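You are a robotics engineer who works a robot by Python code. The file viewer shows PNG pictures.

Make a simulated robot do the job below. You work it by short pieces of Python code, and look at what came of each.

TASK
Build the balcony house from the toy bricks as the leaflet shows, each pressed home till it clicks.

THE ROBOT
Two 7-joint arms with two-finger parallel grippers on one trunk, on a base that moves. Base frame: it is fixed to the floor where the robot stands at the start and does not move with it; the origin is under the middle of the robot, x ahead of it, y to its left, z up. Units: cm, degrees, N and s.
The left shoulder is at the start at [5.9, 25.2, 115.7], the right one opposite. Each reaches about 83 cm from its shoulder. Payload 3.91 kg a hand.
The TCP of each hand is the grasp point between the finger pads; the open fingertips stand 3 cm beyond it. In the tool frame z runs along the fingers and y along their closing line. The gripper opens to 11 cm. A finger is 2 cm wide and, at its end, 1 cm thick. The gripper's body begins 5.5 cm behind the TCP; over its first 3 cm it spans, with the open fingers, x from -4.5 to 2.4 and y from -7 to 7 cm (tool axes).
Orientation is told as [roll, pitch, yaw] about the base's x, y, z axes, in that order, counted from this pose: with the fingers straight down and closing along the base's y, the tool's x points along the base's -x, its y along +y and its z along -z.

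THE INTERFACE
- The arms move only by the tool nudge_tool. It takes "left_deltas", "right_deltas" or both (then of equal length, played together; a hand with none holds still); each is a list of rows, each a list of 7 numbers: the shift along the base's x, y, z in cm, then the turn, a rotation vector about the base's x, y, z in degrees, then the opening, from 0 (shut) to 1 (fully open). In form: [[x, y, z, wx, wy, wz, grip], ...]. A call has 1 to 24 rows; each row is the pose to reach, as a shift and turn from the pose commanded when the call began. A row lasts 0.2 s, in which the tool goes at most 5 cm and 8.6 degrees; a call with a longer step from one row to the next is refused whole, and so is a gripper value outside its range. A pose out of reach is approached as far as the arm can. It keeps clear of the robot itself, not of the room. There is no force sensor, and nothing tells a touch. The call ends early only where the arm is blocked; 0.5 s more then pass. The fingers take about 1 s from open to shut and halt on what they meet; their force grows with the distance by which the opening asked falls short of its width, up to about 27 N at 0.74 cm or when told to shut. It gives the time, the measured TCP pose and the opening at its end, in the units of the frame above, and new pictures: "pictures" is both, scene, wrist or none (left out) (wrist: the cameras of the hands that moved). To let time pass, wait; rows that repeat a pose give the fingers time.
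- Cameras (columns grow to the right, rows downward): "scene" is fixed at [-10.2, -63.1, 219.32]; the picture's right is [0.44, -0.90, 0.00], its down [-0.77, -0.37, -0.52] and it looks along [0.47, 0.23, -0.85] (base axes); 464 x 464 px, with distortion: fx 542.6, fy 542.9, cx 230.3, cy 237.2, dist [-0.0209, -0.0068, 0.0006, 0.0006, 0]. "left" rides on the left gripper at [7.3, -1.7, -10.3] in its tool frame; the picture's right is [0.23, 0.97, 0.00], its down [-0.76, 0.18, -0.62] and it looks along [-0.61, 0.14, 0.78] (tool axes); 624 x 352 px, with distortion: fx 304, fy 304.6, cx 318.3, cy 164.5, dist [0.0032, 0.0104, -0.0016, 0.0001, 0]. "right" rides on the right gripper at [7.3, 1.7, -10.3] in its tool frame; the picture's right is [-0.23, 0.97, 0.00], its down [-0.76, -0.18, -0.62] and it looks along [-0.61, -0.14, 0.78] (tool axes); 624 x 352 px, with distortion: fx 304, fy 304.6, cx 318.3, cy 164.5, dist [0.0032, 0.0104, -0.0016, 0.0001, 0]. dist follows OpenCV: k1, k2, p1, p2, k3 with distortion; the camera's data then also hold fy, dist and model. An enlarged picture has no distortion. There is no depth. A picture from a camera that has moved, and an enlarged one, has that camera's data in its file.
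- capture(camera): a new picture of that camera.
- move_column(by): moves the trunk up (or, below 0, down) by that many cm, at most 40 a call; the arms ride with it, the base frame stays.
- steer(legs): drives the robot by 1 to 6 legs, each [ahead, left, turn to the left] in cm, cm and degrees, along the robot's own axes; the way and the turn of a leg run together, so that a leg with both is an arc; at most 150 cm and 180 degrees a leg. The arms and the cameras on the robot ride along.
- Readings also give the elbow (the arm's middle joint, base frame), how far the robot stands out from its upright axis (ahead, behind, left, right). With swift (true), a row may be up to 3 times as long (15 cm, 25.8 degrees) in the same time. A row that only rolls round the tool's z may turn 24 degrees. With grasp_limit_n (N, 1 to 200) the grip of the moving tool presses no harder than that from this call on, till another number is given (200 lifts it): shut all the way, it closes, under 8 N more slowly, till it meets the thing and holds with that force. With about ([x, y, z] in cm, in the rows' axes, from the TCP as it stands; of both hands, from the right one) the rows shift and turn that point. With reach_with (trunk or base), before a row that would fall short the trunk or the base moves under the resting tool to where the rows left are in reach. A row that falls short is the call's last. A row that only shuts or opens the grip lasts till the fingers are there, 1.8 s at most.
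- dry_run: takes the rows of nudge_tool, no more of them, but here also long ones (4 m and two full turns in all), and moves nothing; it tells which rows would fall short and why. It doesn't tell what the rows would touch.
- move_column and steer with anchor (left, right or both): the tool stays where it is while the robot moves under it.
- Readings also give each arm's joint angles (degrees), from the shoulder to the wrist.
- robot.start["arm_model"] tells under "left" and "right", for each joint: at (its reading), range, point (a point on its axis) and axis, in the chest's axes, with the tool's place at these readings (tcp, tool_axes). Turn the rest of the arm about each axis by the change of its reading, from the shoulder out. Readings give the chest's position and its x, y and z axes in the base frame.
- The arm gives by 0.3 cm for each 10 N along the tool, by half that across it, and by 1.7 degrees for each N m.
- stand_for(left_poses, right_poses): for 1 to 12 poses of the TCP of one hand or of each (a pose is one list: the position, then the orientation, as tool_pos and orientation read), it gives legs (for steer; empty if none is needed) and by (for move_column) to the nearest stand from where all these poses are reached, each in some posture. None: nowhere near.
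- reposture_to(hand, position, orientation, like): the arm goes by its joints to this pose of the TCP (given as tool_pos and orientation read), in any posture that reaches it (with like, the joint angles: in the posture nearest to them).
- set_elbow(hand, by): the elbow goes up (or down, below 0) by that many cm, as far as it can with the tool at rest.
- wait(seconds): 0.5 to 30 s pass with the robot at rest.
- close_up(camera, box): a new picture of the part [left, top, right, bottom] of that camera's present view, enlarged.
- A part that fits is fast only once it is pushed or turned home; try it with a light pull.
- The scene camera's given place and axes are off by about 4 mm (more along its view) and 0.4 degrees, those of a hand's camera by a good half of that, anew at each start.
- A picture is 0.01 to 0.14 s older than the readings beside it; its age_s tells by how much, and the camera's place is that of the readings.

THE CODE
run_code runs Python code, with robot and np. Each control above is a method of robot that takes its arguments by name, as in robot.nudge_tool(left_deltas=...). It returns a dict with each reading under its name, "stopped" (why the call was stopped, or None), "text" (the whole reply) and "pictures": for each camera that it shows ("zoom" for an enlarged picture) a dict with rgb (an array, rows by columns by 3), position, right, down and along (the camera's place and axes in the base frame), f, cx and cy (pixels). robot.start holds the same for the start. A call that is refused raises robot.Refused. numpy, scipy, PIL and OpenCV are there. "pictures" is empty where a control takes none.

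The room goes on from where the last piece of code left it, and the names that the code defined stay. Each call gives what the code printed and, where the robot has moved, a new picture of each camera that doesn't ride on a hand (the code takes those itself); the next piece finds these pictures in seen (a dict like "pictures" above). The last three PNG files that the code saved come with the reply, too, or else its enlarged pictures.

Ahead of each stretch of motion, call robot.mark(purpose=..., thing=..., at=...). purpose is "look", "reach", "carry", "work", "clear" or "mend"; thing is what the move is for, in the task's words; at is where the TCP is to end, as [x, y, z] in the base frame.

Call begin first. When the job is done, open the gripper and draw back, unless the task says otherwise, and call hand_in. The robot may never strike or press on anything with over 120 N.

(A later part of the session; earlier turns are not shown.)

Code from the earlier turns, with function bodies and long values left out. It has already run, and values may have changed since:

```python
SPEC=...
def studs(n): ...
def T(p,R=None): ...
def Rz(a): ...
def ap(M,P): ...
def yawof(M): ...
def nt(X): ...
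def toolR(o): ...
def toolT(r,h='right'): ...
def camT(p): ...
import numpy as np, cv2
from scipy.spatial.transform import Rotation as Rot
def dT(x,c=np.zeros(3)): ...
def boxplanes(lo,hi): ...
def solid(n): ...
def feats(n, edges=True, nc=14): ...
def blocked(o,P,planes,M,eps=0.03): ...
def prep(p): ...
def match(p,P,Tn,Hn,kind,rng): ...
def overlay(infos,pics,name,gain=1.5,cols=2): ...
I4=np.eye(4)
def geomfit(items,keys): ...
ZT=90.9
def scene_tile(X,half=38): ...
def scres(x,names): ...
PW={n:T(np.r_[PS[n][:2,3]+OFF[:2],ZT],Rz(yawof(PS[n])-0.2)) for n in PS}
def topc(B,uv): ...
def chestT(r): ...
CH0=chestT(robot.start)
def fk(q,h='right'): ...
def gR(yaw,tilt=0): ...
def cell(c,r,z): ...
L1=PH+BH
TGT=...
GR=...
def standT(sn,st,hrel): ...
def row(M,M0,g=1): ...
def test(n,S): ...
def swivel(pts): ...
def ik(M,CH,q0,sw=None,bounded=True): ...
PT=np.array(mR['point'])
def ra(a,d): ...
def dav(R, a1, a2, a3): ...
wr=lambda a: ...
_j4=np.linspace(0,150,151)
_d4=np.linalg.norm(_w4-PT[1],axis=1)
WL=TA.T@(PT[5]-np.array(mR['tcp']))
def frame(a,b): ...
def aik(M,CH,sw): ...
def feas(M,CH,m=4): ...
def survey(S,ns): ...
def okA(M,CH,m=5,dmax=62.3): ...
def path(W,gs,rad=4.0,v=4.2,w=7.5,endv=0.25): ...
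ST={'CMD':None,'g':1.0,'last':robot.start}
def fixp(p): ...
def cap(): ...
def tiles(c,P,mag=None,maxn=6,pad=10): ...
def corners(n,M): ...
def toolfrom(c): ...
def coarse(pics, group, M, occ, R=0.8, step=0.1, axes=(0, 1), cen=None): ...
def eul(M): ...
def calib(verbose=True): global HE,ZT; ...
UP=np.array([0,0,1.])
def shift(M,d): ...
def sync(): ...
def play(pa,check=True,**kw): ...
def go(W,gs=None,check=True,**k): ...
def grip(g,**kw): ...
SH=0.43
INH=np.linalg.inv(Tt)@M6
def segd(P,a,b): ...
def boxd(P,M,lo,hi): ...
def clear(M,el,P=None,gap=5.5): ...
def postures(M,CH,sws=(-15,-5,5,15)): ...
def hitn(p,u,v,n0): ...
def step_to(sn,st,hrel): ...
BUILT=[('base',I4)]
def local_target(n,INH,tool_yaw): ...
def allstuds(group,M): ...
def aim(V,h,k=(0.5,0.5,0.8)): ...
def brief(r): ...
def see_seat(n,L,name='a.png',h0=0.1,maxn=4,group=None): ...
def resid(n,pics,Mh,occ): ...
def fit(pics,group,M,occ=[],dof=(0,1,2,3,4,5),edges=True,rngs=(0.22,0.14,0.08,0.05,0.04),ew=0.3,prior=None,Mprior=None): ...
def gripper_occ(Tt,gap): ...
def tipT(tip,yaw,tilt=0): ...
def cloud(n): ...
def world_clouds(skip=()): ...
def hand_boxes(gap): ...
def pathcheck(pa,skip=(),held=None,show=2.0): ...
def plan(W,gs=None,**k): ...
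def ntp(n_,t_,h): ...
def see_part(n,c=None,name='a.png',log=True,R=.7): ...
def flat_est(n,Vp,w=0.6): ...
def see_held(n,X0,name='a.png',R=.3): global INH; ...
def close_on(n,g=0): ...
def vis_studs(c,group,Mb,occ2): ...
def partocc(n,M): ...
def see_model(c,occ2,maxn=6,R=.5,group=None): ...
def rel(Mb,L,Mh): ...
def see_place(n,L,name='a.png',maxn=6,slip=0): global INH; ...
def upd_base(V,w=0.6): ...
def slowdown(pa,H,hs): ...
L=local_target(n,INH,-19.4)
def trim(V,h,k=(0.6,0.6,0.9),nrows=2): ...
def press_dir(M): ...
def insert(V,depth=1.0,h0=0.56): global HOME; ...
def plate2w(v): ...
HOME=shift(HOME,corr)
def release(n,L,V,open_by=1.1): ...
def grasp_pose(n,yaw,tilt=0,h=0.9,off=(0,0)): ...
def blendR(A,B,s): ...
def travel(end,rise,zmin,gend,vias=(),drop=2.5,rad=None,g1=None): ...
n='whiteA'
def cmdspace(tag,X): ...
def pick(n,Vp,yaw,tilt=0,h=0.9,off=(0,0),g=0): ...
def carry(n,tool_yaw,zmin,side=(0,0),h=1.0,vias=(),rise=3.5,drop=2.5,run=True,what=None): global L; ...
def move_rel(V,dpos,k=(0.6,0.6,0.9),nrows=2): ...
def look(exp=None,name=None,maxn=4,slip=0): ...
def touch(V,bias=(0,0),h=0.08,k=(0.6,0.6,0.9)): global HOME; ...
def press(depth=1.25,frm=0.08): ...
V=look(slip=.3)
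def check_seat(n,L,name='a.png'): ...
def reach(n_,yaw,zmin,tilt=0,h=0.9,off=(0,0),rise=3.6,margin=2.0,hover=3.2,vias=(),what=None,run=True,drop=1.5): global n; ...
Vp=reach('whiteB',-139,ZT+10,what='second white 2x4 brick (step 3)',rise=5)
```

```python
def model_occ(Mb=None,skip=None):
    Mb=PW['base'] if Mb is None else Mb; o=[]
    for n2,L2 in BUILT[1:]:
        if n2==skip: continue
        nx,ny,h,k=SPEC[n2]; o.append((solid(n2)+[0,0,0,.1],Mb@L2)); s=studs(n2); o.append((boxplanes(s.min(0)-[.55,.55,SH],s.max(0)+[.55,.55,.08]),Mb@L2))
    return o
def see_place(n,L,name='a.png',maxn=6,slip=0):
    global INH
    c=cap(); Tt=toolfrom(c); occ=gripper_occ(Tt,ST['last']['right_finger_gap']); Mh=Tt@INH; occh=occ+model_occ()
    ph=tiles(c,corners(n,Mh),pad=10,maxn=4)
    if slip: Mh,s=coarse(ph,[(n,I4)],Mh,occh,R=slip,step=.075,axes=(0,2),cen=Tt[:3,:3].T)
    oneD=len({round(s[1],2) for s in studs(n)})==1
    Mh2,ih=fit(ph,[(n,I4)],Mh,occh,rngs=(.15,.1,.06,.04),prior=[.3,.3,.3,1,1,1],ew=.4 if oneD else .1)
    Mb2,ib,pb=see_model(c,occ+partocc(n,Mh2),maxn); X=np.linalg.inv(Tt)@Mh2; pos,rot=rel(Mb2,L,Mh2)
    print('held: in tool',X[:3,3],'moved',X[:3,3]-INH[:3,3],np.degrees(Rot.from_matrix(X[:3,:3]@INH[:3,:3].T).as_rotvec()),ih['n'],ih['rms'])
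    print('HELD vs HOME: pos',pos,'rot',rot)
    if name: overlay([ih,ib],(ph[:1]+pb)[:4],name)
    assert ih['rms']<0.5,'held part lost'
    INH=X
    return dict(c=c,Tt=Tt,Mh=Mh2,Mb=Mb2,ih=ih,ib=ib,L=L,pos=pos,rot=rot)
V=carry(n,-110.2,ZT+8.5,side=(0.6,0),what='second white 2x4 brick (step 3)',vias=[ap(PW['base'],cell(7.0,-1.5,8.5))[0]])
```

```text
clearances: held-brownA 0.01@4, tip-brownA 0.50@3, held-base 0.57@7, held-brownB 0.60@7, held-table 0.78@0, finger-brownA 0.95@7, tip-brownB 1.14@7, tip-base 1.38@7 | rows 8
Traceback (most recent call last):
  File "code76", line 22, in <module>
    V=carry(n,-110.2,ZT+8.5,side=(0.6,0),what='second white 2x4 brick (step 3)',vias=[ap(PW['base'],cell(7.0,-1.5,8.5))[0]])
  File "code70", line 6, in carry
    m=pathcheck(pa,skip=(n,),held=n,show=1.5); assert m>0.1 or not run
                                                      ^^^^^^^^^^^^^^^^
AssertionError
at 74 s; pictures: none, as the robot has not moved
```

```python
V=carry(n,-110.2,ZT+10.3,side=(0.6,0),what='second white 2x4 brick (step 3)')
```

```text
clearances: held-base 0.57@8, held-brownA 0.58@7, held-brownB 0.60@8, held-table 0.74@0, finger-brownA 0.95@8, tip-brownA 1.11@7, tip-brownB 1.14@8, tip-base 1.38@8 | rows 9
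t 75.9 stop None | tcp [64.28, -71.0, 96.39] [0.4, 0.2, -110.2] gap 6.28 q [89, 89, -65, 90, 90, -89, 111] elbow [33.62, -68.5, 115.62] chest [27.93, -10.0, 116.87]
   tcp-cmd [ 0.088  0.11  -0.075] rows 9
model: d [ 0.01  -0.004  0.098] [  -0.132    0.287 -110.19 ] score 0.39 studs 25 785 0.34 sd [0.001 0.002 0.008 0.005]
held: in tool [-0.027 -0.042  4.025] moved [-0.005 -0.006  0.011] [0.135 0.062 0.051] 498 0.19
HELD vs HOME: pos [0.398 0.078 0.87 ] rot [ 0.223 -0.215 -0.009]
   cmd-space whiteB model [ 63.262 -68.635  90.95 ] -110.21
at 76 s; pictures: scene, a.png
```

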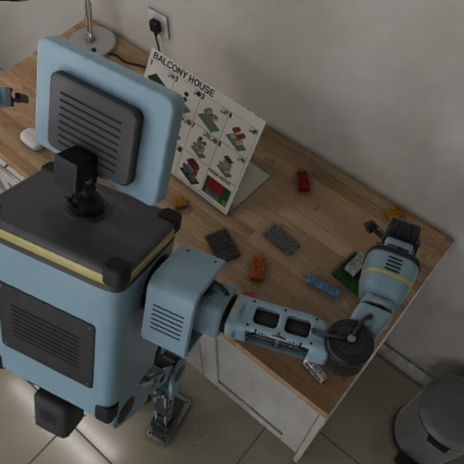

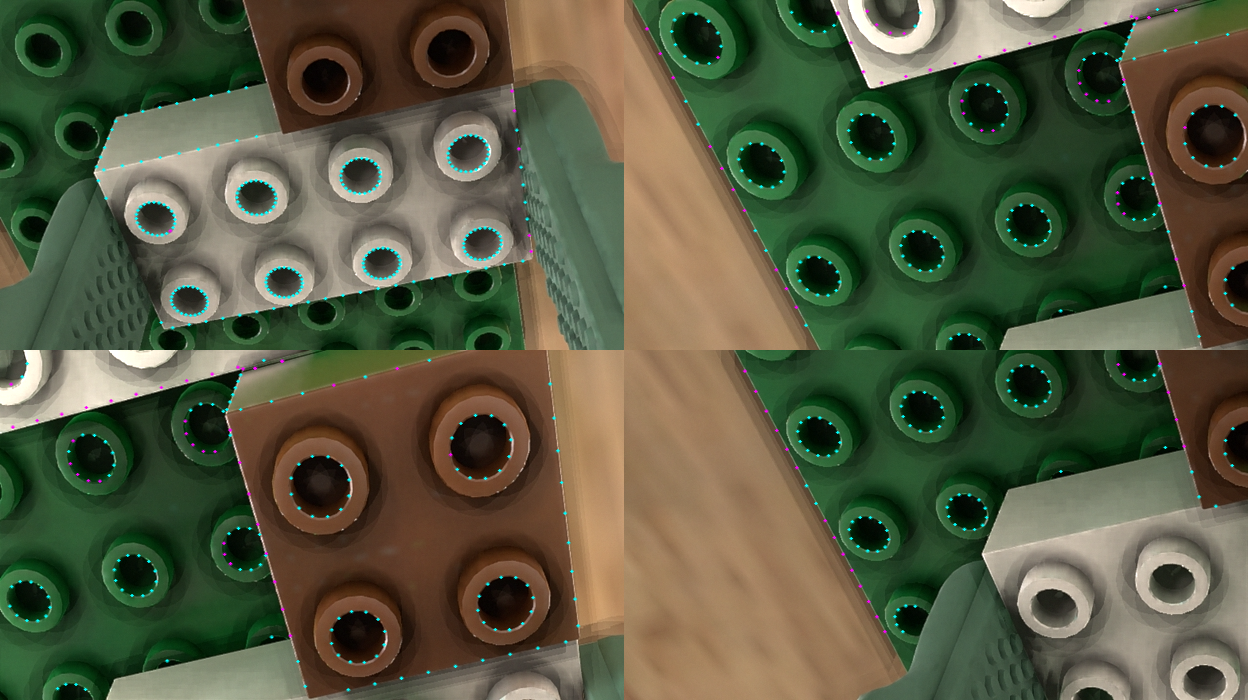

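```python
def audit(c,extra=[],parts=None,update=True,anchor=('base',)):
    Tt=toolfrom(c); occ=gripper_occ(Tt,ST['last']['right_finger_gap'])+extra; Mb=PW['base']
    grp=[b for b in BUILT if b[0] in anchor]; oth=lambda Mb,sk:[o for n2,L2 in BUILT if n2 not in sk for o in partocc(n2,Mb@L2) if n2!='base']
    S_=vis_studs(c,grp,Mb,occ+oth(Mb,anchor)); pb=tiles(c,S_,mag=3.5,pad=22,maxn=8); Mb,s=coarse(pb,grp,Mb,occ+oth(Mb,anchor),R=.4)
    Mb,ib=fit(pb,grp,Mb,occ+oth(Mb,anchor),rngs=(.15,.1,.06,.05),ew=.05); print('anchor',eul(Mb),len(S_),ib['rms'],ib['sd'])
    for k,(n2,L2) in enumerate(BUILT):
        if n2 in anchor or (parts and n2 not in parts): continue
        o=occ+oth(Mb,(n2,)); S_=vis_studs(c,[(n2,L2)],Mb,o)
        if len(S_)<2: continue
        ph=tiles(c,S_,mag=3.5,pad=26,maxn=4)
        M_,i_=fit(ph,[(n2,I4)],Mb@L2,o,rngs=(.12,.08,.06,.04),ew=.05,prior=[2,2,2,1.5,1.5,1.5]); Ln=T(cell(*TGT[n2][:3]),Rz(90*round(yawof(L2)/90)))
        pos,rot=rel(Mb,Ln,M_); top=ap(np.linalg.inv(Mb)@M_,[0,0,SPEC[n2][2]+SH])[0]-ap(Ln,[0,0,SPEC[n2][2]+SH])[0]
        print(f'  {n2:8s} studs {len(S_)} top',top,'rot',rot,i_['rms'],'sd z %.3f'%i_['sd'][2])
    return Mb
Mb_=audit(V['c'],partocc(n,V['Mh'])); print(rel(Mb_,L,V['Mh']))
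```

```text
anchor [   0.081    0.134 -110.097] 21 0.29 [0.001 0.001 0.002 0.019 0.022 0.009]
  brownA   studs 4 top [0.012 0.032 0.008] rot [-0.493  0.208 -0.135] 0.14 sd z 0.002
(array([0.396, 0.088, 0.879]), array([ 0.01 , -0.062, -0.102]))
at 76 s; pictures: 479_zoom.png, 480_zoom.png, 481_zoom.png
```

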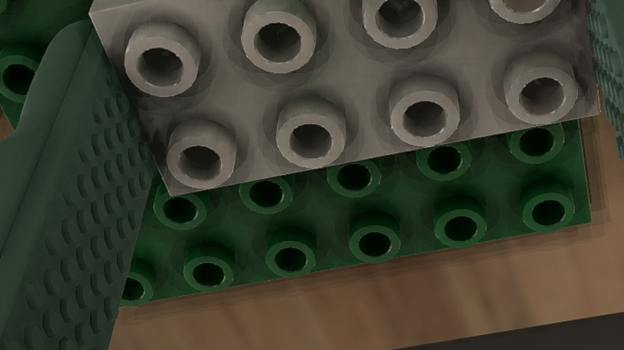

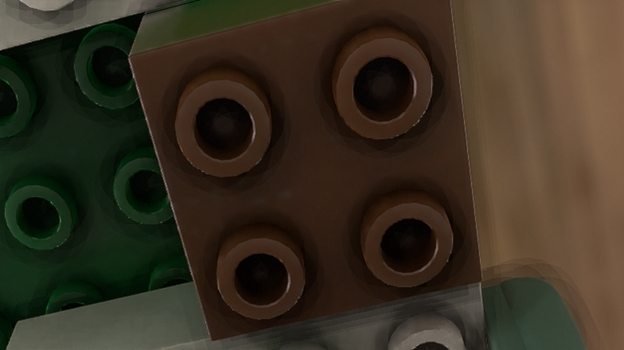

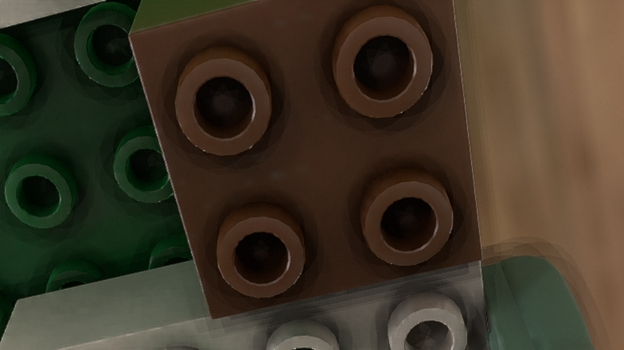

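```python
def set_L(n2,dx,dy):
    for k,(a_,b_) in enumerate(BUILT):
        if a_==n2: BUILT[k]=(a_,T(cell(*TGT[n2][:3])+[dx,dy,0],Rz(90*round(yawof(b_)/90))))
set_L('brownA',0.008,0.032); set_L('whiteA',0.025,-0.014)
exp=move_rel(V,[0.03-V['pos'][0],-0.085,0.6-V['pos'][2]]); V=look(exp)
```

```text
t 76.6 stop None | tcp [64.3, -70.56, 96.15] [-0.1, 0.5, -110.2] gap 6.28 q [88, 89, -65, 90, 90, -89, 111] elbow [33.38, -68.42, 115.92] chest [27.93, -9.99, 116.87]
   tcp-cmd [ 0.056  0.183 -0.047] rows 2
model: d [-0.086 -0.058  0.096] [   0.094    0.196 -110.031] score 0.38 studs 28 958 0.26 sd [0.001 0.001 0.006 0.004]
held: in tool [-0.027 -0.041  4.026] moved [-0.     0.001  0.002] [-0.039  0.066  0.022] 498 0.2
HELD vs HOME: pos [ 0.04  -0.03   0.657] rot [-0.36   0.302 -0.129]
   cmd-space whiteB model [ 63.291 -68.643  90.869] -110.10
   >>> move error [ 0.01  -0.022  0.057]
at 77 s; pictures: scene, a.png
```

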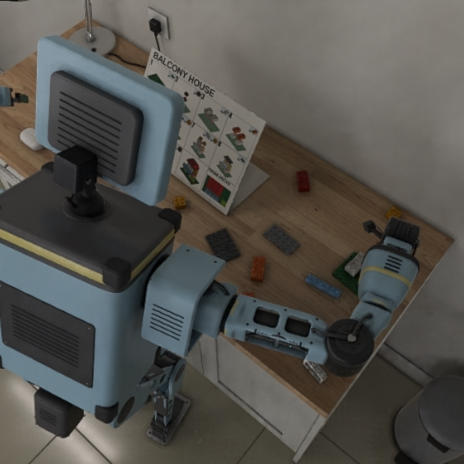

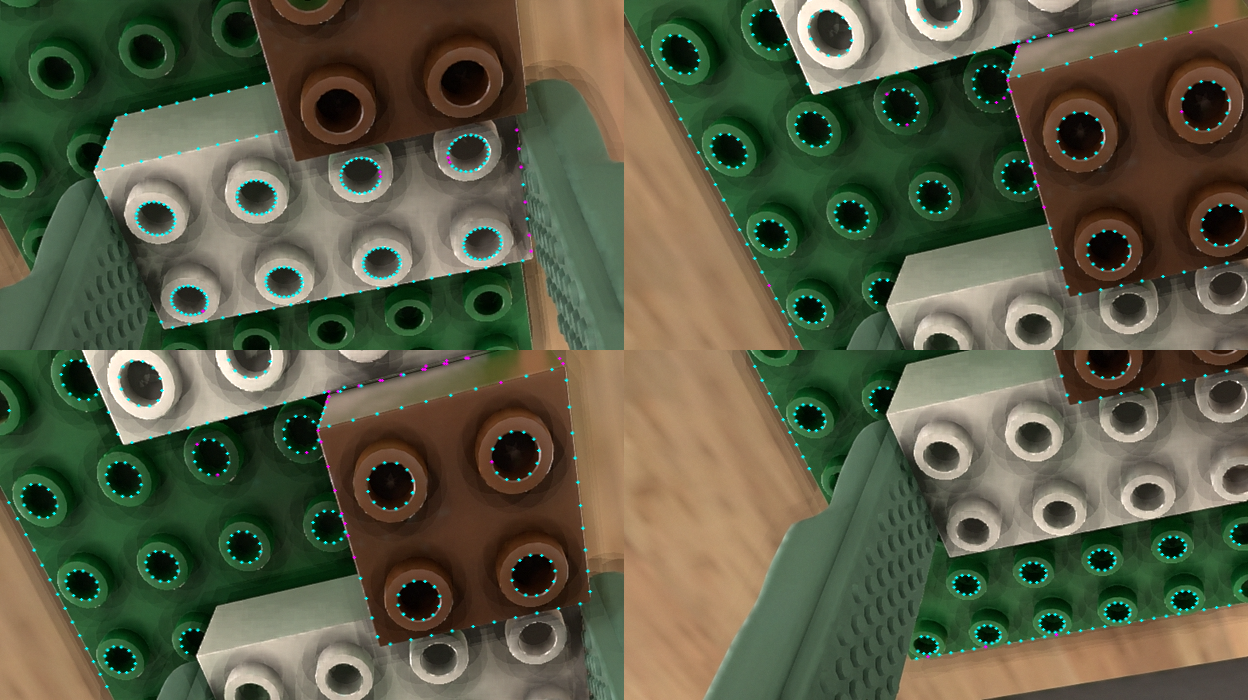

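```python
def seat(V,what,bias=(0,0),depth=1.3,k=(0.4,0.4,0.7)):
    robot.mark(purpose='work',thing=what+': seat and press home',at=aim(V,0)[:3,3].tolist())
    touch(V,bias,k=k); V=look(np.array([*bias,0.08]))
    if V['pos'][2]<0.335:
        press(depth); V=look(slip=.3)
    else: print('NOT ENTERED')
    return V
V=seat(V,'second white 2x4 brick (step 3)')
```

```text
t 77.5 stop None | tcp [64.26, -70.65, 95.79] [0.1, 0.4, -110.3] gap 6.28 q [88, 89, -65, 90, 90, -88, 111] elbow [33.58, -68.6, 115.85] chest [28.04, -9.88, 116.79]
   tcp-cmd [-0.021  0.052  0.17 ] rows 3
model: d [ 0.012 -0.066 -0.044] [   0.184    0.157 -110.139] score 0.39 studs 28 926 0.25 sd [0.001 0.001 0.006 0.004]
held: in tool [-0.033 -0.04   4.026] moved [-0.006  0.001 -0.   ] [-0.061 -0.144 -0.058] 482 0.21
HELD vs HOME: pos [ 0.107 -0.04   0.377] rot [-0.024  0.092 -0.118]
   cmd-space whiteB model [ 63.358 -68.563  90.574] -109.97
   >>> move error [ 0.107 -0.04   0.297]
NOT ENTERED
at 78 s; pictures: scene, a.png
```

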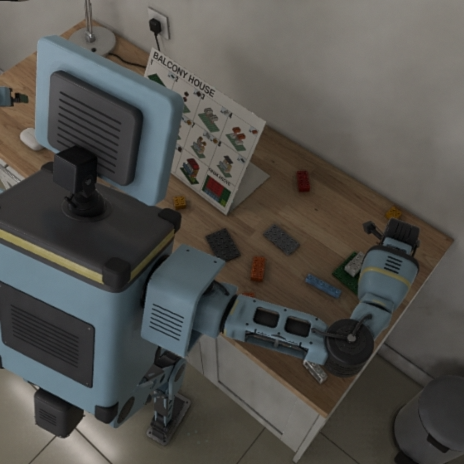

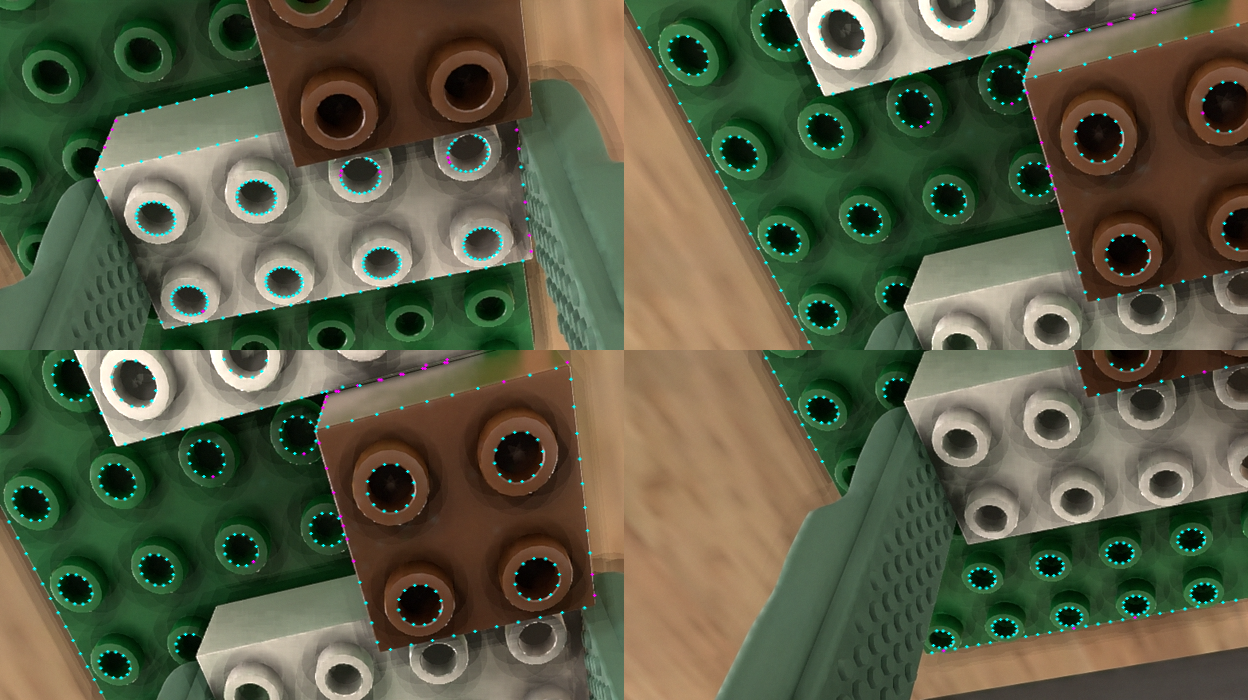

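```python
def slide(V,extra=0.14):
    global HOME
    e=-V['pos'][:2]; m=np.linalg.norm(e); d=plate2w([*(e*(1+extra/m)),0]); d[2]=0
    H0=HOME; HOME=shift(H0,d*(m+.3*extra)/(m+extra))
    play([(shift(H0,.6*d+[0,0,0.33]),ST['g']),(shift(H0,d+[0,0,0.25]),ST['g']),(shift(HOME,[0,0,0.08]),ST['g'])],check=False)
    return look()
V=slide(V)
```

```text
t 78.5 stop None | tcp [64.5, -70.62, 95.8] [0.0, 0.4, -110.2] gap 6.28 q [88, 89, -65, 90, 90, -88, 111] elbow [33.71, -68.4, 115.54] chest [28.08, -9.91, 116.78]
   tcp-cmd [ 0.117 -0.036  0.18 ] rows 3
model: d [ 0.203  0.063 -0.025] [   0.14     0.193 -110.178] score 0.4 studs 28 932 0.26 sd [0.001 0.001 0.006 0.004]
held: in tool [-0.029 -0.037  4.024] moved [ 0.004  0.003 -0.002] [-0.055  0.018 -0.027] 434 0.2
HELD vs HOME: pos [0.035 0.008 0.302] rot [-0.124  0.151  0.075]
   cmd-space whiteB model [ 63.402 -68.492  90.646] -110.13
at 78 s; pictures: scene, a.png
```

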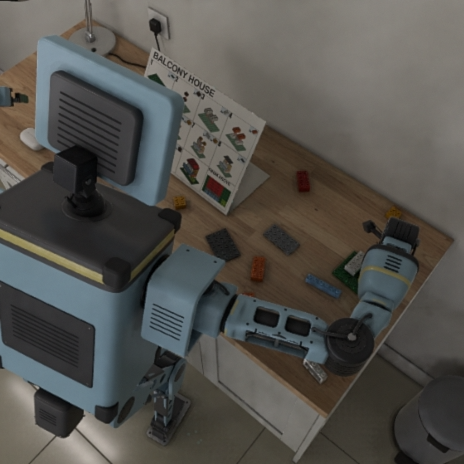

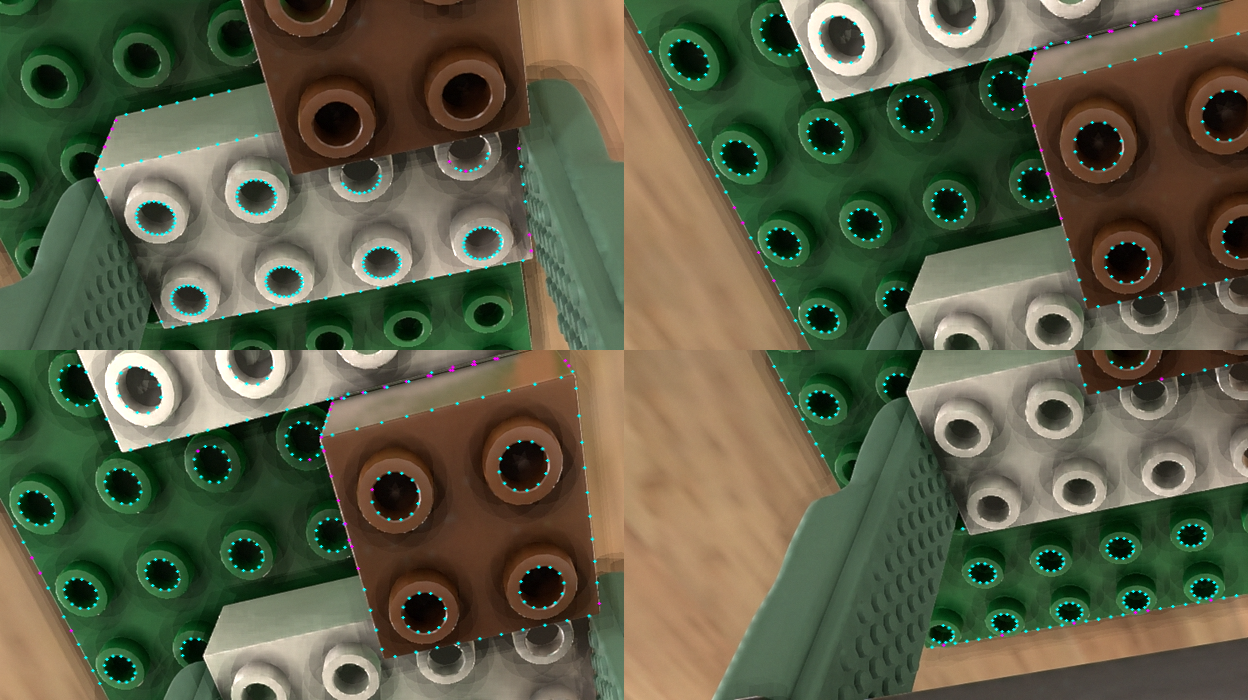

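```python
press(1.3); V=look(slip=.3)
assert V['pos'][2]<0.04
robot.mark(purpose='clear',thing='second white 2x4 brick (step 3)',at=shift(HOME,[0,0,3])[:3,3].tolist())
release(n,L,V); pos,rot=check_seat(n,L); set_L(n,*pos[:2])
pa=reach('orangeA',-72.5,ZT+10,rise=5,run=False); print(robot.dry_run(right_deltas=[row(M,ST['CMD'],g) for M,g in pa+[(grasp_pose('orangeA',-72.5)[0],.7)]])['text'])
```

```text
t 79.5 stop None | tcp [64.56, -70.55, 95.55] [0.4, 0.4, -110.2] gap 6.28 q [87, 88, -65, 90, 90, -87, 111] elbow [33.71, -68.4, 115.54] chest [27.92, -9.85, 116.81]
   tcp-cmd [0.175 0.031 1.31 ] rows 4
model: d [0.026 0.083 0.047] [   0.147    0.072 -110.198] score 0.4 studs 28 939 0.26 sd [0.001 0.001 0.006 0.004]
held: in tool [-0.038 -0.04   4.023] moved [-0.009 -0.003 -0.001] [ 0.048 -0.093 -0.02 ] 419 0.21
HELD vs HOME: pos [ 0.042  0.006 -0.019] rot [0.186 0.04  0.043]
   cmd-space whiteB model [ 63.397 -68.487  89.598] -110.08
t 80.7 stop None | tcp [64.29, -70.45, 95.38] [0.0, 0.0, -110.2] gap 7.46 q [87, 89, -65, 90, 90, -88, 112] elbow [33.72, -68.16, 115.63] chest [28.05, -10.08, 116.88]
   tcp-cmd [-0.093  0.134 -0.095] rows 5
model: d [-0.166  0.09  -0.08 ] [   0.15     0.167 -110.196] score 0.39 studs 32 996 0.27 sd [0.001 0.001 0.006 0.004]
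SEAT whiteB pos [ 0.026  0.011 -0.012] rot [0.213 0.165 0.081] 447 0.18
clearances: tip-whiteB 0.49@0, tip-brownA 0.68@1, finger-brownA 0.72@0, tip-brownB 0.88@0, tip-table 0.90@12, tip-orangeA 1.00@12, tip-base 1.11@0, finger-orangeA 1.47@12 | rows 13
right hand would fall short: row 10, 11, 12 (row 10: joint 4 at its end (1 is at the shoulder); short by 1.0 cm and 1.0 degrees; the last pose is in reach with the trunk moved by 5.0 cm; with reach_with the robot looks for a place from which the rows are in reach)
at 81 s; pictures: scene, a.png
```

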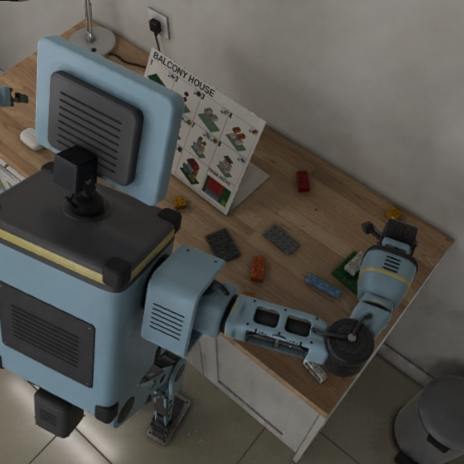

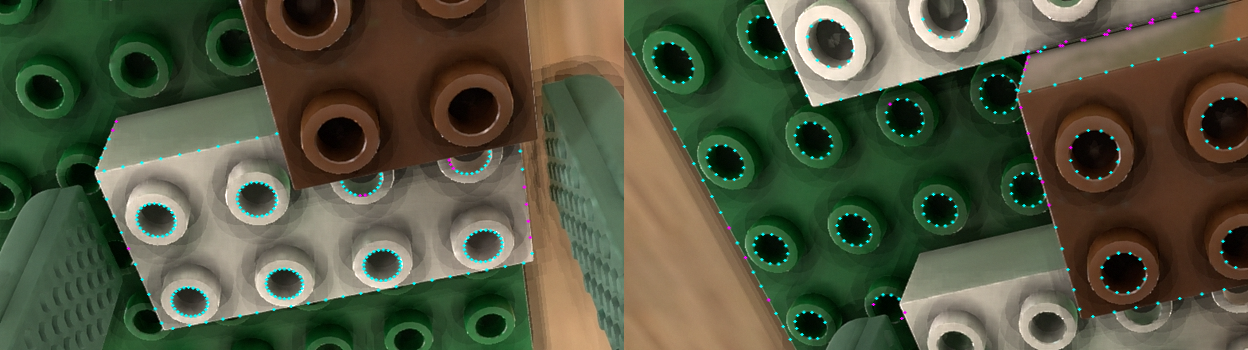

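```python
print(np.interp([144,142,140,135],_j4,_d4))
GR.update(greyB=(15.8,0,69.8),greyA=(-19,0,-110.2),orangeA=(-72.5,0,-110.2),orangeB=(-60.6,0,-110.2))
def survey2(sn,st,h,ns):
    CH=standT(sn,st,h)@CH0; s=ap(CH,PT[1])[0]; print('stand',sn,st,h)
    for n_ in ns:
        py,tl,ly=GR[n_]; tp=PW[n_][:3,3]+[0,0,.9]; tg=ap(PW['base'],cell(*TGT[n_][:3]))[0]+[0,0,.9]; o=''
        for M in (tipT(tp,py,tl),tipT(tg,ly,tl)):
            W=ap(M,WL)[0]; ps=postures(M,CH,(-8,))
            o+=' | d %.1f/%.1f '%(np.linalg.norm((W-s)[:2]),np.linalg.norm(W+5*UP-s))+(str(ps[0][1].round().astype(int)) if ps else 'none')
        print(f'  {n_:8s}',o)
survey2(35.5,-11,14,['orangeA','orangeB','greyA','greyB','blue','yellowD','yellowB','yellowC','window','dark','slopeB','lime'])
survey2(37.5,-27,14,['yellowA','window','dark','slopeA','red','slopeB','round','lime'])
```

```text
[25.599 26.619 27.632 30.127]
stand 35.5 -11 14
  orangeA   | d 31.3/31.5 [-37  71  65 133  84 -96  98] | d 57.0/57.3 [ 86  83 -54  66  84 -95  92]
  orangeB   | d 26.8/27.0 [-52  49  80 142  84 -97  72] | d 60.6/60.9 [ 99  81 -67  49  83 -94  78]
  greyA     | d 41.4/41.5 [ 42  82 -14 111  84 -96  41] | d 58.9/59.4 [ 99  85 -66  58  84 -96  82]
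  greyB     | d 40.3/40.4 [107   3 -87 113  84 -96  94] | d 56.1/56.6 [ 84  86 -51  69  85 -97 -88]
  blue      | d 46.7/46.8 [-37  74  67  98  83 -95  -1] | d 54.3/54.9 [-41  86  75  75  86 -98   0]
  yellowD   | d 32.9/33.1 [102  48 -79 129  84 -96  44] | d 58.4/59.0 [110  80 -76  60  85 -97  -1]
  yellowB   | d 36.8/37.0 [-54  42  85 121  84 -96 -17] | d 61.9/62.5 [116  76 -83  41  84 -96 -16]
  yellowC   | d 57.6/57.6 [ -73 -165   92   63   51  -91   91] | d 49.3/49.9 [-48  78  81  90  82 -68   9]
  window    | d 45.5/45.6 [-55  46  86 101  83 -95  -7] | d 56.8/57.4 [ 85  87 -52  66  85 -97  -3]
  dark      | d 27.0/27.2 [ 38  81 -13 141  84 -97  91] | d 58.8/60.0 [ 133   81  -98   57   87 -100   -6]
  slopeB    | d 24.6/24.8 [104  32 -85 146  84 -97  91] | d 60.6/62.0 [ 135   79 -100   47   86 -100 -104]
  lime      | d 44.7/44.8 [ -74 -169   91  102   71  -80   38] | d 65.1/65.3 none
stand 37.5 -27 14
  yellowA   | d 60.2/60.3 [105  56 -76  51  78 -77  15] | d 45.6/46.6 [-43  85  77 100  84 -86  24]
  window    | d 29.8/30.0 [-55  36  84 136  84 -97  18] | d 45.8/46.5 [ 23  87  10 100  88 -99  29]
  dark      | d 27.6/27.7 [100  52 -78 140  84 -97 125] | d 48.0/49.5 [ 123   86  -87   93   91 -102   27]
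  slopeA    | d 33.6/33.8 [-52  50  81 128  84 -96 -87] | d 46.9/48.6 [ 124   83  -87   95   92 -102  -58]
  red       | d 56.9/57.0 [108  37 -80  66  82 -93 -91] | d 48.0/49.7 [ 130   85  -93   93   92 -102  -63]
  slopeB    | d 37.4/37.5 [107   2 -87 120  84 -96  94] | d 49.3/50.9 [ 143   87 -106   89   91 -102  -69]
  round     | d 29.1/29.2 [-52  42  80 137  92 -81 -33] | d 51.5/51.6 [-29  78  59  84 101 -93 -86]
  lime      | d 59.9/59.9 [ -73 -140   91   53   76  -74   18] | d 51.5/51.8 [-36  79  67  84 102 -94 -85]
at 81 s; pictures: none, as the robot has not moved
```

```python
TGT['orangeA'],TGT['orangeB']=(6,2,L1,90),(2,2,L1,90)
robot.mark(purpose='clear',thing='second white 2x4 brick (step 3)',at=shift(ST['CMD'],[0,0,6])[:3,3].tolist())
pa=plan([shift(ST['CMD'],[0,0,6])],v=3); pathcheck(pa,show=1); play(pa)
robot.mark(purpose='reach',thing='orange 2x4 brick (step 4)',at=grasp_pose('orangeA',-72.5)[0][:3,3].tolist())
r=step_to(35.2,-11,14)
pa=reach('orangeA',-72.5,ZT+9.5,rise=0,run=False); print(robot.dry_run(right_deltas=[row(M,ST['CMD'],g) for M,g in pa+[(grasp_pose('orangeA',-72.5)[0],.7)]])['text'])
```

```text
clearances: tip-whiteB 0.49@0, finger-brownA 0.72@0, tip-base 0.74@0, tip-brownA 0.86@1, tip-brownB 0.88@0 | rows 5
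t 82.0 stop None | tcp [64.34, -70.44, 101.38] [0.0, 0.1, -110.2] gap 7.46 q [92, 88, -59, 90, 89, -98, 112] elbow [33.9, -68.43, 115.93] chest [28.05, -10.08, 116.89]
   tcp-cmd [-0.043  0.144 -0.095] rows 5
leg [1.1381094330419101, 16.26727837351032, 0.0]
t 84.2 stop None | tcp [65.6, -54.72, 101.15] [-0.1, 0.0, -110.1] gap 7.46 q [92, 88, -59, 90, 89, -98, 112] elbow [35.05, -52.4, 116.05] chest [29.17, 5.89, 116.81]
[24.68, 5.74, 0.1] shoulder [ 34.82  -11.213 115.955]
clearances: tip-table 0.90@9, tip-orangeA 1.00@9, finger-orangeA 1.47@9 | rows 10
every row is in reach
at 84 s; pictures: scene
```

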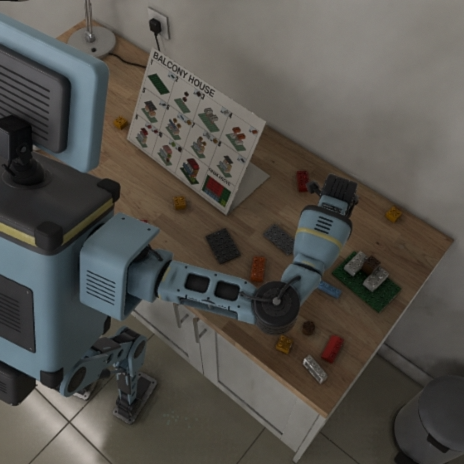

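```python
robot.mark(purpose='reach',thing='orange 2x4 brick (step 4)',at=grasp_pose('orangeA',-72.5)[0][:3,3].tolist())
play(pa); n='orangeA'; Vp=see_part(n)
pick(n,Vp,-72.5)
pa=carry(n,-110.2,ZT+10.6,side=(0.6,0),run=False); print(robot.dry_run(right_deltas=[row(M,ST['CMD'],g) for M,g in pa+[(shift(pa[-1][0],[0,0,-2.3]),0)]])['text'])
```

```text
t 86.3 stop None | tcp [53.99, -40.84, 98.31] [0.2, -0.3, -72.6] gap 8.36 q [89, 107, -66, 132, 94, -84, 99] elbow [25.19, -51.84, 120.58] chest [29.02, 6.15, 116.91]
   tcp-cmd [-0.132  0.403  0.166] rows 8
orangeA score 0.39 d [-0.026  0.009 -0.072] rp [-0.025 -0.037] dyaw -0.08 574 0.27 | in tool [-0.279 -0.004  7.46 ]
   cmd-space orangeA hover [ 54.2   -41.51   90.684] 17.14
clearances: tip-table 0.90@3, tip-orangeA 1.00@2 | rows 4
t 87.3 stop None | tcp [54.03, -41.09, 95.07] [0.2, -0.3, -72.6] gap 8.36 q [86, 106, -70, 132, 90, -78, 99] elbow [25.59, -51.97, 120.1] chest [29.02, 6.15, 116.91]
   tcp-cmd [-0.075  0.148  0.126] rows 4
orangeA score 0.39 d [ 0.037  0.065 -0.054] rp [-0.09 -0.13] dyaw 0.05 568 0.24 | in tool [-0.129 -0.002  4.284]
   cmd-space orangeA down [ 54.141 -41.362  90.66 ] 17.17
t 88.4 stop None | tcp [54.04, -41.1, 95.06] [0.2, -0.3, -72.6] gap 6.24 q [86, 106, -70, 132, 90, -78, 99] elbow [25.59, -51.97, 120.1] chest [29.02, 6.15, 116.91]
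   tcp-cmd [-0.065  0.138  0.116] rows 1
held orangeA score 0.39 in tool [-0.123 -0.027  4.276] rp world [-0.161 -0.276] vs before [ 0.006 -0.027 -0.008] [-0.144 -0.06  -0.088] 541 0.2
clearances: held-table 0.52@0, held-whiteB 0.57@11, held-brownA 0.59@11, tip-brownA 1.03@11, held-brownB 1.09@11 | rows 12
every row is in reach
at 88 s; pictures: scene, a.png
```

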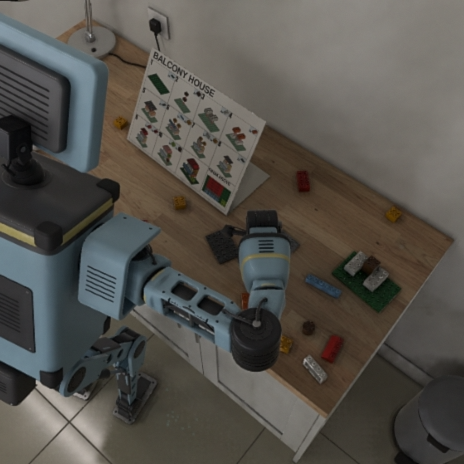

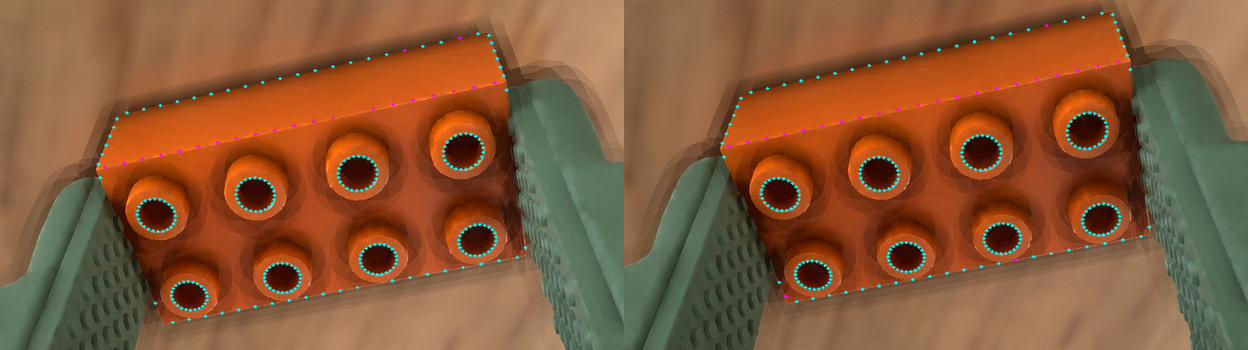

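```python
def resync(w=0.5):
    r=ST['last']; d=(np.array(r['right_tool_pos'])+toolfrom(cap())[:3,3])/2-ST['CMD'][:3,3]; ST['CMD']=shift(ST['CMD'],w*d); print('resync',w*d)
resync(.8)
def support_offset(n,L):
    # mean offset of the parts right below
    z=L[2,3]; o=[]
    for n2,L2 in BUILT[1:]:
        if abs(L2[2,3]+SPEC[n2][2]-z)<.05:
            s=ap(np.linalg.inv(L)@L2,studs(n2)); m=((abs(s[:,0])<SPEC[n][0]*.8)&(abs(s[:,1])<SPEC[n][1]*.8)).sum()
            o+=[L2[:2,3]-cell(*TGT[n2][:3])[:2]]*m
    return np.mean(o,0) if o else np.zeros(2)
def approach(V,to=(0,0),h=0.6,gain=1.0):
    d=(np.array(to)-V['pos'][:2])*gain
    exp=move_rel(V,[*d,h-V['pos'][2]],k=(.5,.5,.8)); return look(exp)
V=carry(n,-110.2,ZT+11,side=(0.6,0),what='orange 2x4 brick (step 4)')
V=approach(V,(0.05,0))
```

```text
resync [-0.03   0.126  0.095]
clearances: held-whiteB 0.57@11, held-brownA 0.59@11, held-table 0.63@0, tip-brownA 1.03@11, held-brownB 1.09@11 | rows 12
t 91.3 stop None | tcp [64.16, -71.01, 98.76] [-0.1, 0.0, -109.9] gap 6.24 q [92, 76, -50, 44, 73, -99, 74] elbow [41.52, -51.04, 114.16] chest [29.13, 6.11, 116.87]
   tcp-cmd [-0.078 -0.095  0.076] rows 12
model: d [-0.022 -0.017 -0.058] [   0.163    0.07  -110.243] score 0.37 studs 19 858 0.27 sd [0.001 0.003 0.013 0.009]
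held: in tool [-0.142 -0.04   4.281] moved [-0.019 -0.012  0.005] [ 0.261 -0.057  0.156] 544 0.13
HELD vs HOME: pos [0.714 0.026 1.197] rot [-0.379 -0.043  0.18 ]
   cmd-space orangeA model [ 63.441 -68.291  90.642] -110.53
t 92.2 stop None | tcp [64.43, -70.21, 98.28] [-0.2, 0.1, -110.5] gap 6.24 q [90, 77, -50, 47, 75, -98, 77] elbow [40.53, -51.31, 113.99] chest [29.14, 6.1, 116.86]
   tcp-cmd [-0.004  0.069  0.192] rows 2
model: d [-0.046  0.059  0.072] [   0.104    0.107 -110.347] score 0.39 studs 22 844 0.23 sd [0.001 0.002 0.006 0.005]
held: in tool [-0.145 -0.042  4.284] moved [-0.004 -0.002  0.002] [ 0.034 -0.048  0.015] 514 0.13
HELD vs HOME: pos [-0.012 -0.004  0.57 ] rot [-0.416 -0.163 -0.392]
   cmd-space orangeA model [ 63.417 -68.357  90.668] -110.12
   >>> move error [-0.062 -0.004 -0.03 ]
at 92 s; pictures: scene, a.png
```

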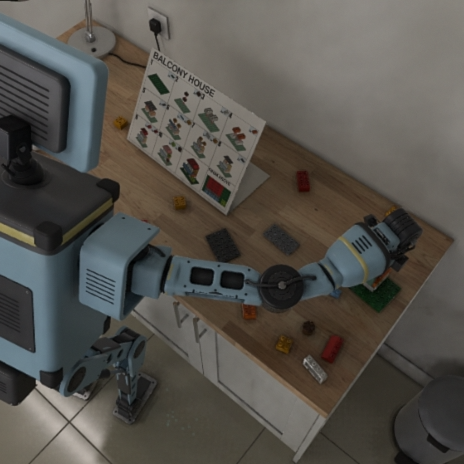

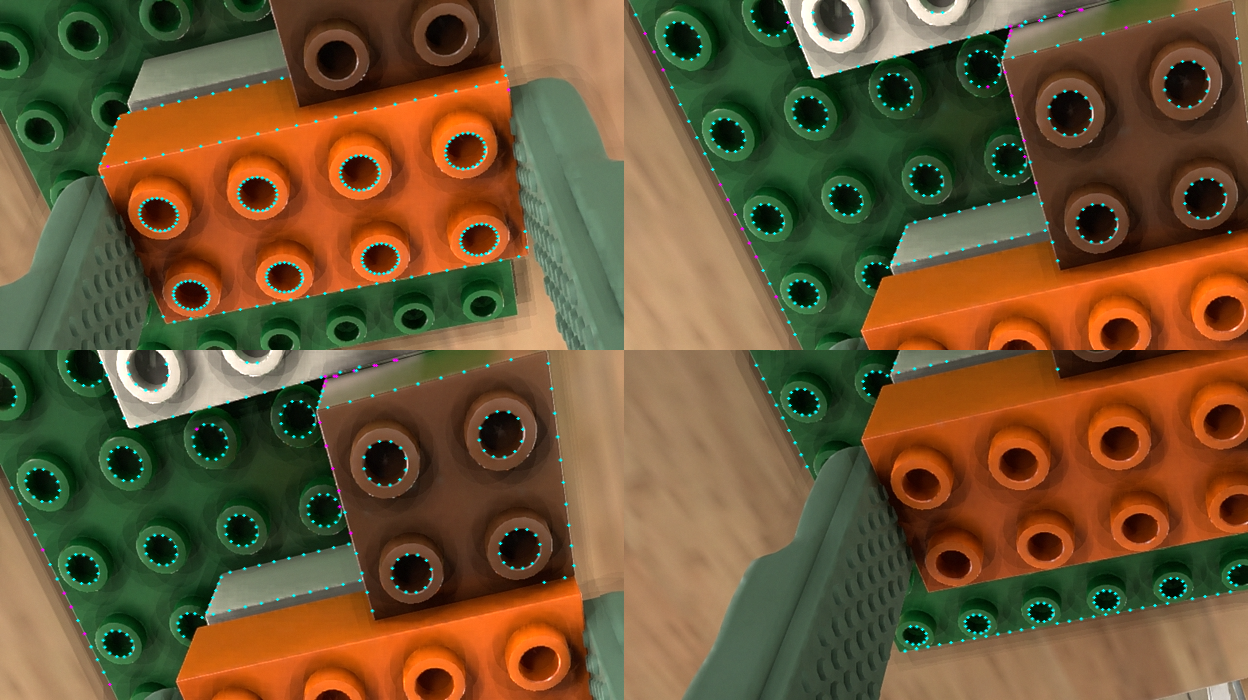

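```python
def seat(V,what,bias=(0,0),depth=1.3,k=(0.3,0.3,0.6),tries=2):
    robot.mark(purpose='work',thing=what+': seat and press home',at=aim(V,0)[:3,3].tolist())
    touch(V,bias,k=k); V=look(np.array([*bias,0.08]))
    for _ in range(tries):
        if V['pos'][2]<0.335: break
        print('not entered: slide'); V2=dict(V); V2['pos']=V['pos']-np.r_[bias,0]
        if np.linalg.norm(V2['pos'][:2])<0.04: break
        V=slide(V2)
    if V['pos'][2]<0.335:
        press(depth); V=look(slip=.3)
    else: print('NOT ENTERED')
    return V
def finish(V,what,open_by=1.1):
    assert V['pos'][2]<0.045 and abs(V['rot'][:2]).max()<0.8,'not home'
    robot.mark(purpose='clear',thing=what,at=shift(HOME,[0,0,3])[:3,3].tolist())
    release(n,L,V,open_by); pos,rot=check_seat(n,L); set_L(n,*pos[:2])
V=seat(V,'orange 2x4 brick (step 4)',bias=(0.015,0.005))
finish(V,'orange 2x4 brick (step 4)')
```

```text
t 93.1 stop None | tcp [64.43, -70.31, 97.89] [0.3, 0.1, -110.2] gap 6.24 q [89, 78, -50, 47, 76, -97, 77] elbow [40.42, -51.18, 113.59] chest [29.11, 6.16, 116.87]
   tcp-cmd [ 0.005 -0.003  0.291] rows 3
model: d [ 0.081  0.014 -0.032] [   0.155    0.09  -110.398] score 0.39 studs 23 827 0.24 sd [0.001 0.002 0.007 0.005]
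held: in tool [-0.145 -0.041  4.284] moved [0.    0.001 0.   ] [-0.009  0.003 -0.002] 510 0.13
HELD vs HOME: pos [0.042 0.007 0.316] rot [-0.081 -0.192  0.035]
   cmd-space orangeA model [ 63.424 -68.32   90.44 ] -110.31
   >>> move error [0.027 0.002 0.236]
t 94.4 stop None | tcp [64.42, -70.2, 97.59] [0.8, -0.1, -110.2] gap 6.28 q [88, 78, -50, 47, 76, -96, 77] elbow [39.96, -51.15, 113.38] chest [28.96, 6.34, 116.91]
   tcp-cmd [-0.007  0.106  1.371] rows 4
model: d [0.116 0.078 0.052] [   0.125    0.185 -110.317] score 0.4 studs 23 859 0.27 sd [0.001 0.002 0.007 0.005]
held: in tool [-0.147 -0.052  4.243] moved [-0.002 -0.011 -0.041] [ 0.603 -0.045 -0.057] 486 0.13
HELD vs HOME: pos [ 0.024  0.008 -0.028] rot [-0.116 -0.345  0.093]
   cmd-space orangeA model [ 63.385 -68.321  89.463] -110.31
t 95.6 stop None | tcp [64.46, -70.25, 97.37] [0.1, 0.3, -110.1] gap 7.46 q [93, 78, -56, 47, 79, -96, 77] elbow [40.15, -51.26, 113.97] chest [29.29, 5.96, 116.69]
   tcp-cmd [ 0.035  0.057 -0.084] rows 5
model: d [-0.048 -0.017  0.045] [   0.147    0.189 -110.284] score 0.39 studs 24 864 0.26 sd [0.001 0.002 0.007 0.005]
SEAT orangeA pos [ 0.011  0.011 -0.018] rot [-0.133 -0.204  0.071] 540 0.11
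at 96 s; pictures: scene, a.png
```

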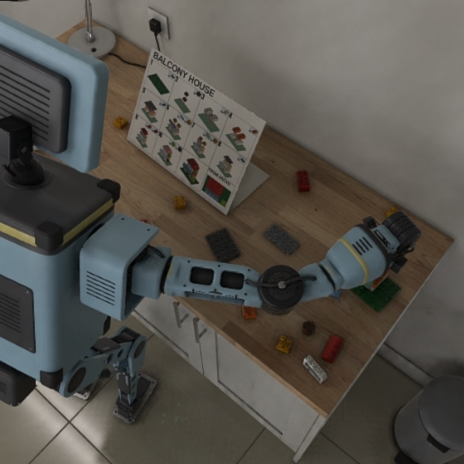

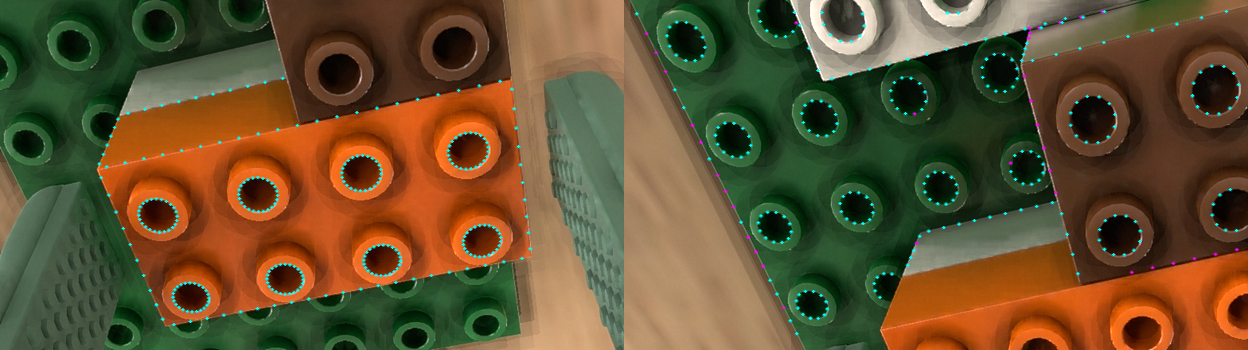

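```python
def dry(pa):
    idx=np.unique(np.linspace(0,len(pa)-1,min(24,len(pa))).round().astype(int))
    t=robot.dry_run(right_deltas=[row(pa[i][0],ST['CMD'],pa[i][1]) for i in idx])['text']; print('   dry:',t[:260]); return 'every row' in t
for tl in (0,-6,-10):
    pa=reach('orangeB',-60.6,ZT+10.6,tilt=tl,h=.95,rise=3.6,run=False); Gp=grasp_pose('orangeB',-60.6,tl,.95)[0]
    Th=tipT(ap(PW['base'],cell(2,2,L1+.95))[0],-110.3,tl)
    dry(pa+[(Gp,.7),(shift(Gp,[0,0,6]),.7),(shift(Th,[0,0,4]),.7),(shift(Th,[0,0,-1.3]),.7)])
```

```text
clearances: tip-orangeA 0.50@0, tip-brownA 0.68@0, tip-table 0.95@13, tip-orangeB 1.00@13, tip-whiteB 1.39@0 | rows 14
   dry: every row is in reach
clearances: tip-orangeA 0.50@0, tip-brownA 0.68@0, tip-table 0.84@13, tip-orangeB 1.00@13, tip-whiteB 1.39@0, finger-orangeB 1.41@13 | rows 14
   dry: every row is in reach
clearances: tip-orangeA 0.50@0, tip-brownA 0.68@0, tip-table 0.77@13, tip-orangeB 1.00@13, finger-orangeB 1.33@13, tip-whiteB 1.38@0 | rows 14
   dry: every row is in reach
at 96 s; pictures: scene
```

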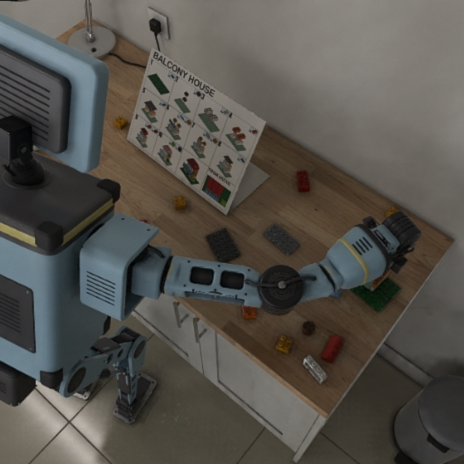

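```python
Vp=reach('orangeB',-60.6,ZT+10.6,h=.85,rise=3.6,what='second orange 2x4 brick (step 4)')
pick(n,Vp,-60.6,h=.85)
V=carry(n,-110.3,ZT+10.6,side=(-0.6,0),what='second orange 2x4 brick (step 4)')
V=approach(V,(-0.03,-0.01))
```

```text
clearances: tip-orangeA 0.50@0, tip-brownA 0.68@0, tip-table 0.85@13, tip-orangeB 1.00@13, tip-whiteB 1.39@0, finger-orangeB 1.44@13 | rows 14
t 98.5 stop None | tcp [43.39, -43.15, 97.89] [0.1, -0.2, -60.8] gap 8.34 q [93, 130, -77, 141, 96, -77, 73] elbow [13.73, -46.47, 123.9] chest [29.1, 5.97, 116.72]
   tcp-cmd [-0.069  0.244 -0.204] rows 12
orangeB score 0.39 d [-0.203  0.011 -0.186] rp [-0.023  0.025] dyaw -0.01 574 0.27 | in tool [-0.228 -0.194  7.248]
   cmd-space orangeB hover [ 43.4   -43.687  90.845] 29.29
clearances: tip-table 0.85@3, tip-orangeB 0.97@2 | rows 4
t 99.8 stop None | tcp [43.38, -43.36, 94.69] [0.0, -0.2, -60.9] gap 8.34 q [92, 128, -84, 141, 89, -72, 74] elbow [14.39, -47.18, 123.1] chest [29.09, 6.12, 116.97]
   tcp-cmd [ 0.043  0.026 -0.204] rows 4
orangeB score 0.39 d [ 0.053 -0.04   0.143] rp [-0.074 -0.135] dyaw 0.08 571 0.24 | in tool [-0.126  0.014  4.059]
   cmd-space orangeB down [ 43.411 -43.489  90.835] 29.41
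t 100.8 stop None | tcp [43.38, -43.34, 94.71] [0.0, -0.2, -60.9] gap 6.28 q [92, 128, -84, 141, 89, -72, 74] elbow [14.07, -47.11, 123.28] chest [29.09, 6.13, 116.96]
   tcp-cmd [ 0.043  0.046 -0.184] rows 1
held orangeB score 0.39 in tool [-0.152 -0.034  4.09 ] rp world [-0.187 -0.087] vs before [-0.027 -0.034  0.032] [ 0.044 -0.096 -0.009] 554 0.19
clearances: held-whiteA 0.57@11, held-brownA 0.61@11, held-table 0.66@0, held-brownB 1.09@11, tip-brownA 1.30@11, tip-whiteA 1.48@11 | rows 12
t 103.6 stop None | tcp [66.84, -63.61, 98.31] [0.2, 0.2, -110.4] gap 6.28 q [85, 81, -51, 66, 82, -97, 93] elbow [38.17, -51.59, 113.85] chest [29.12, 6.13, 116.94]
   tcp-cmd [-0.113  0.06  -0.223] rows 12
model: d [ 0.051 -0.06  -0.084] [   0.272   -0.034 -110.322] score 0.39 studs 15 876 0.17 sd [0.    0.001 0.008 0.004]
held: in tool [-0.163 -0.039  4.091] moved [-0.011 -0.005  0.001] [ 0.098 -0.032  0.055] 559 0.17
HELD vs HOME: pos [-0.569 -0.125  0.963] rot [-0.119  0.016  0.018]
   cmd-space orangeB model [ 63.613 -68.327  90.923] -110.36
t 104.3 stop None | tcp [66.79, -63.98, 98.18] [0.2, 0.2, -110.4] gap 6.28 q [85, 81, -52, 65, 82, -96, 92] elbow [38.75, -51.7, 113.93] chest [29.11, 6.13, 116.94]
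   tcp-cmd [-0.084  0.236  0.008] rows 2
model: d [ 0.028  0.02  -0.019] [   0.244    0.027 -110.381] score 0.39 studs 15 399 0.16 sd [0.001 0.001 0.014 0.007]
held: in tool [-0.163 -0.038  4.09 ] moved [ 0.     0.    -0.001] [ 0.006 -0.003 -0.003] 559 0.17
HELD vs HOME: pos [-0.207  0.     0.662] rot [-0.085  0.003  0.06 ]
   cmd-space orangeB model [ 63.544 -68.488  90.862] -110.42
   >>> move error [-0.177  0.01   0.062]
at 104 s; pictures: scene, a.png
```

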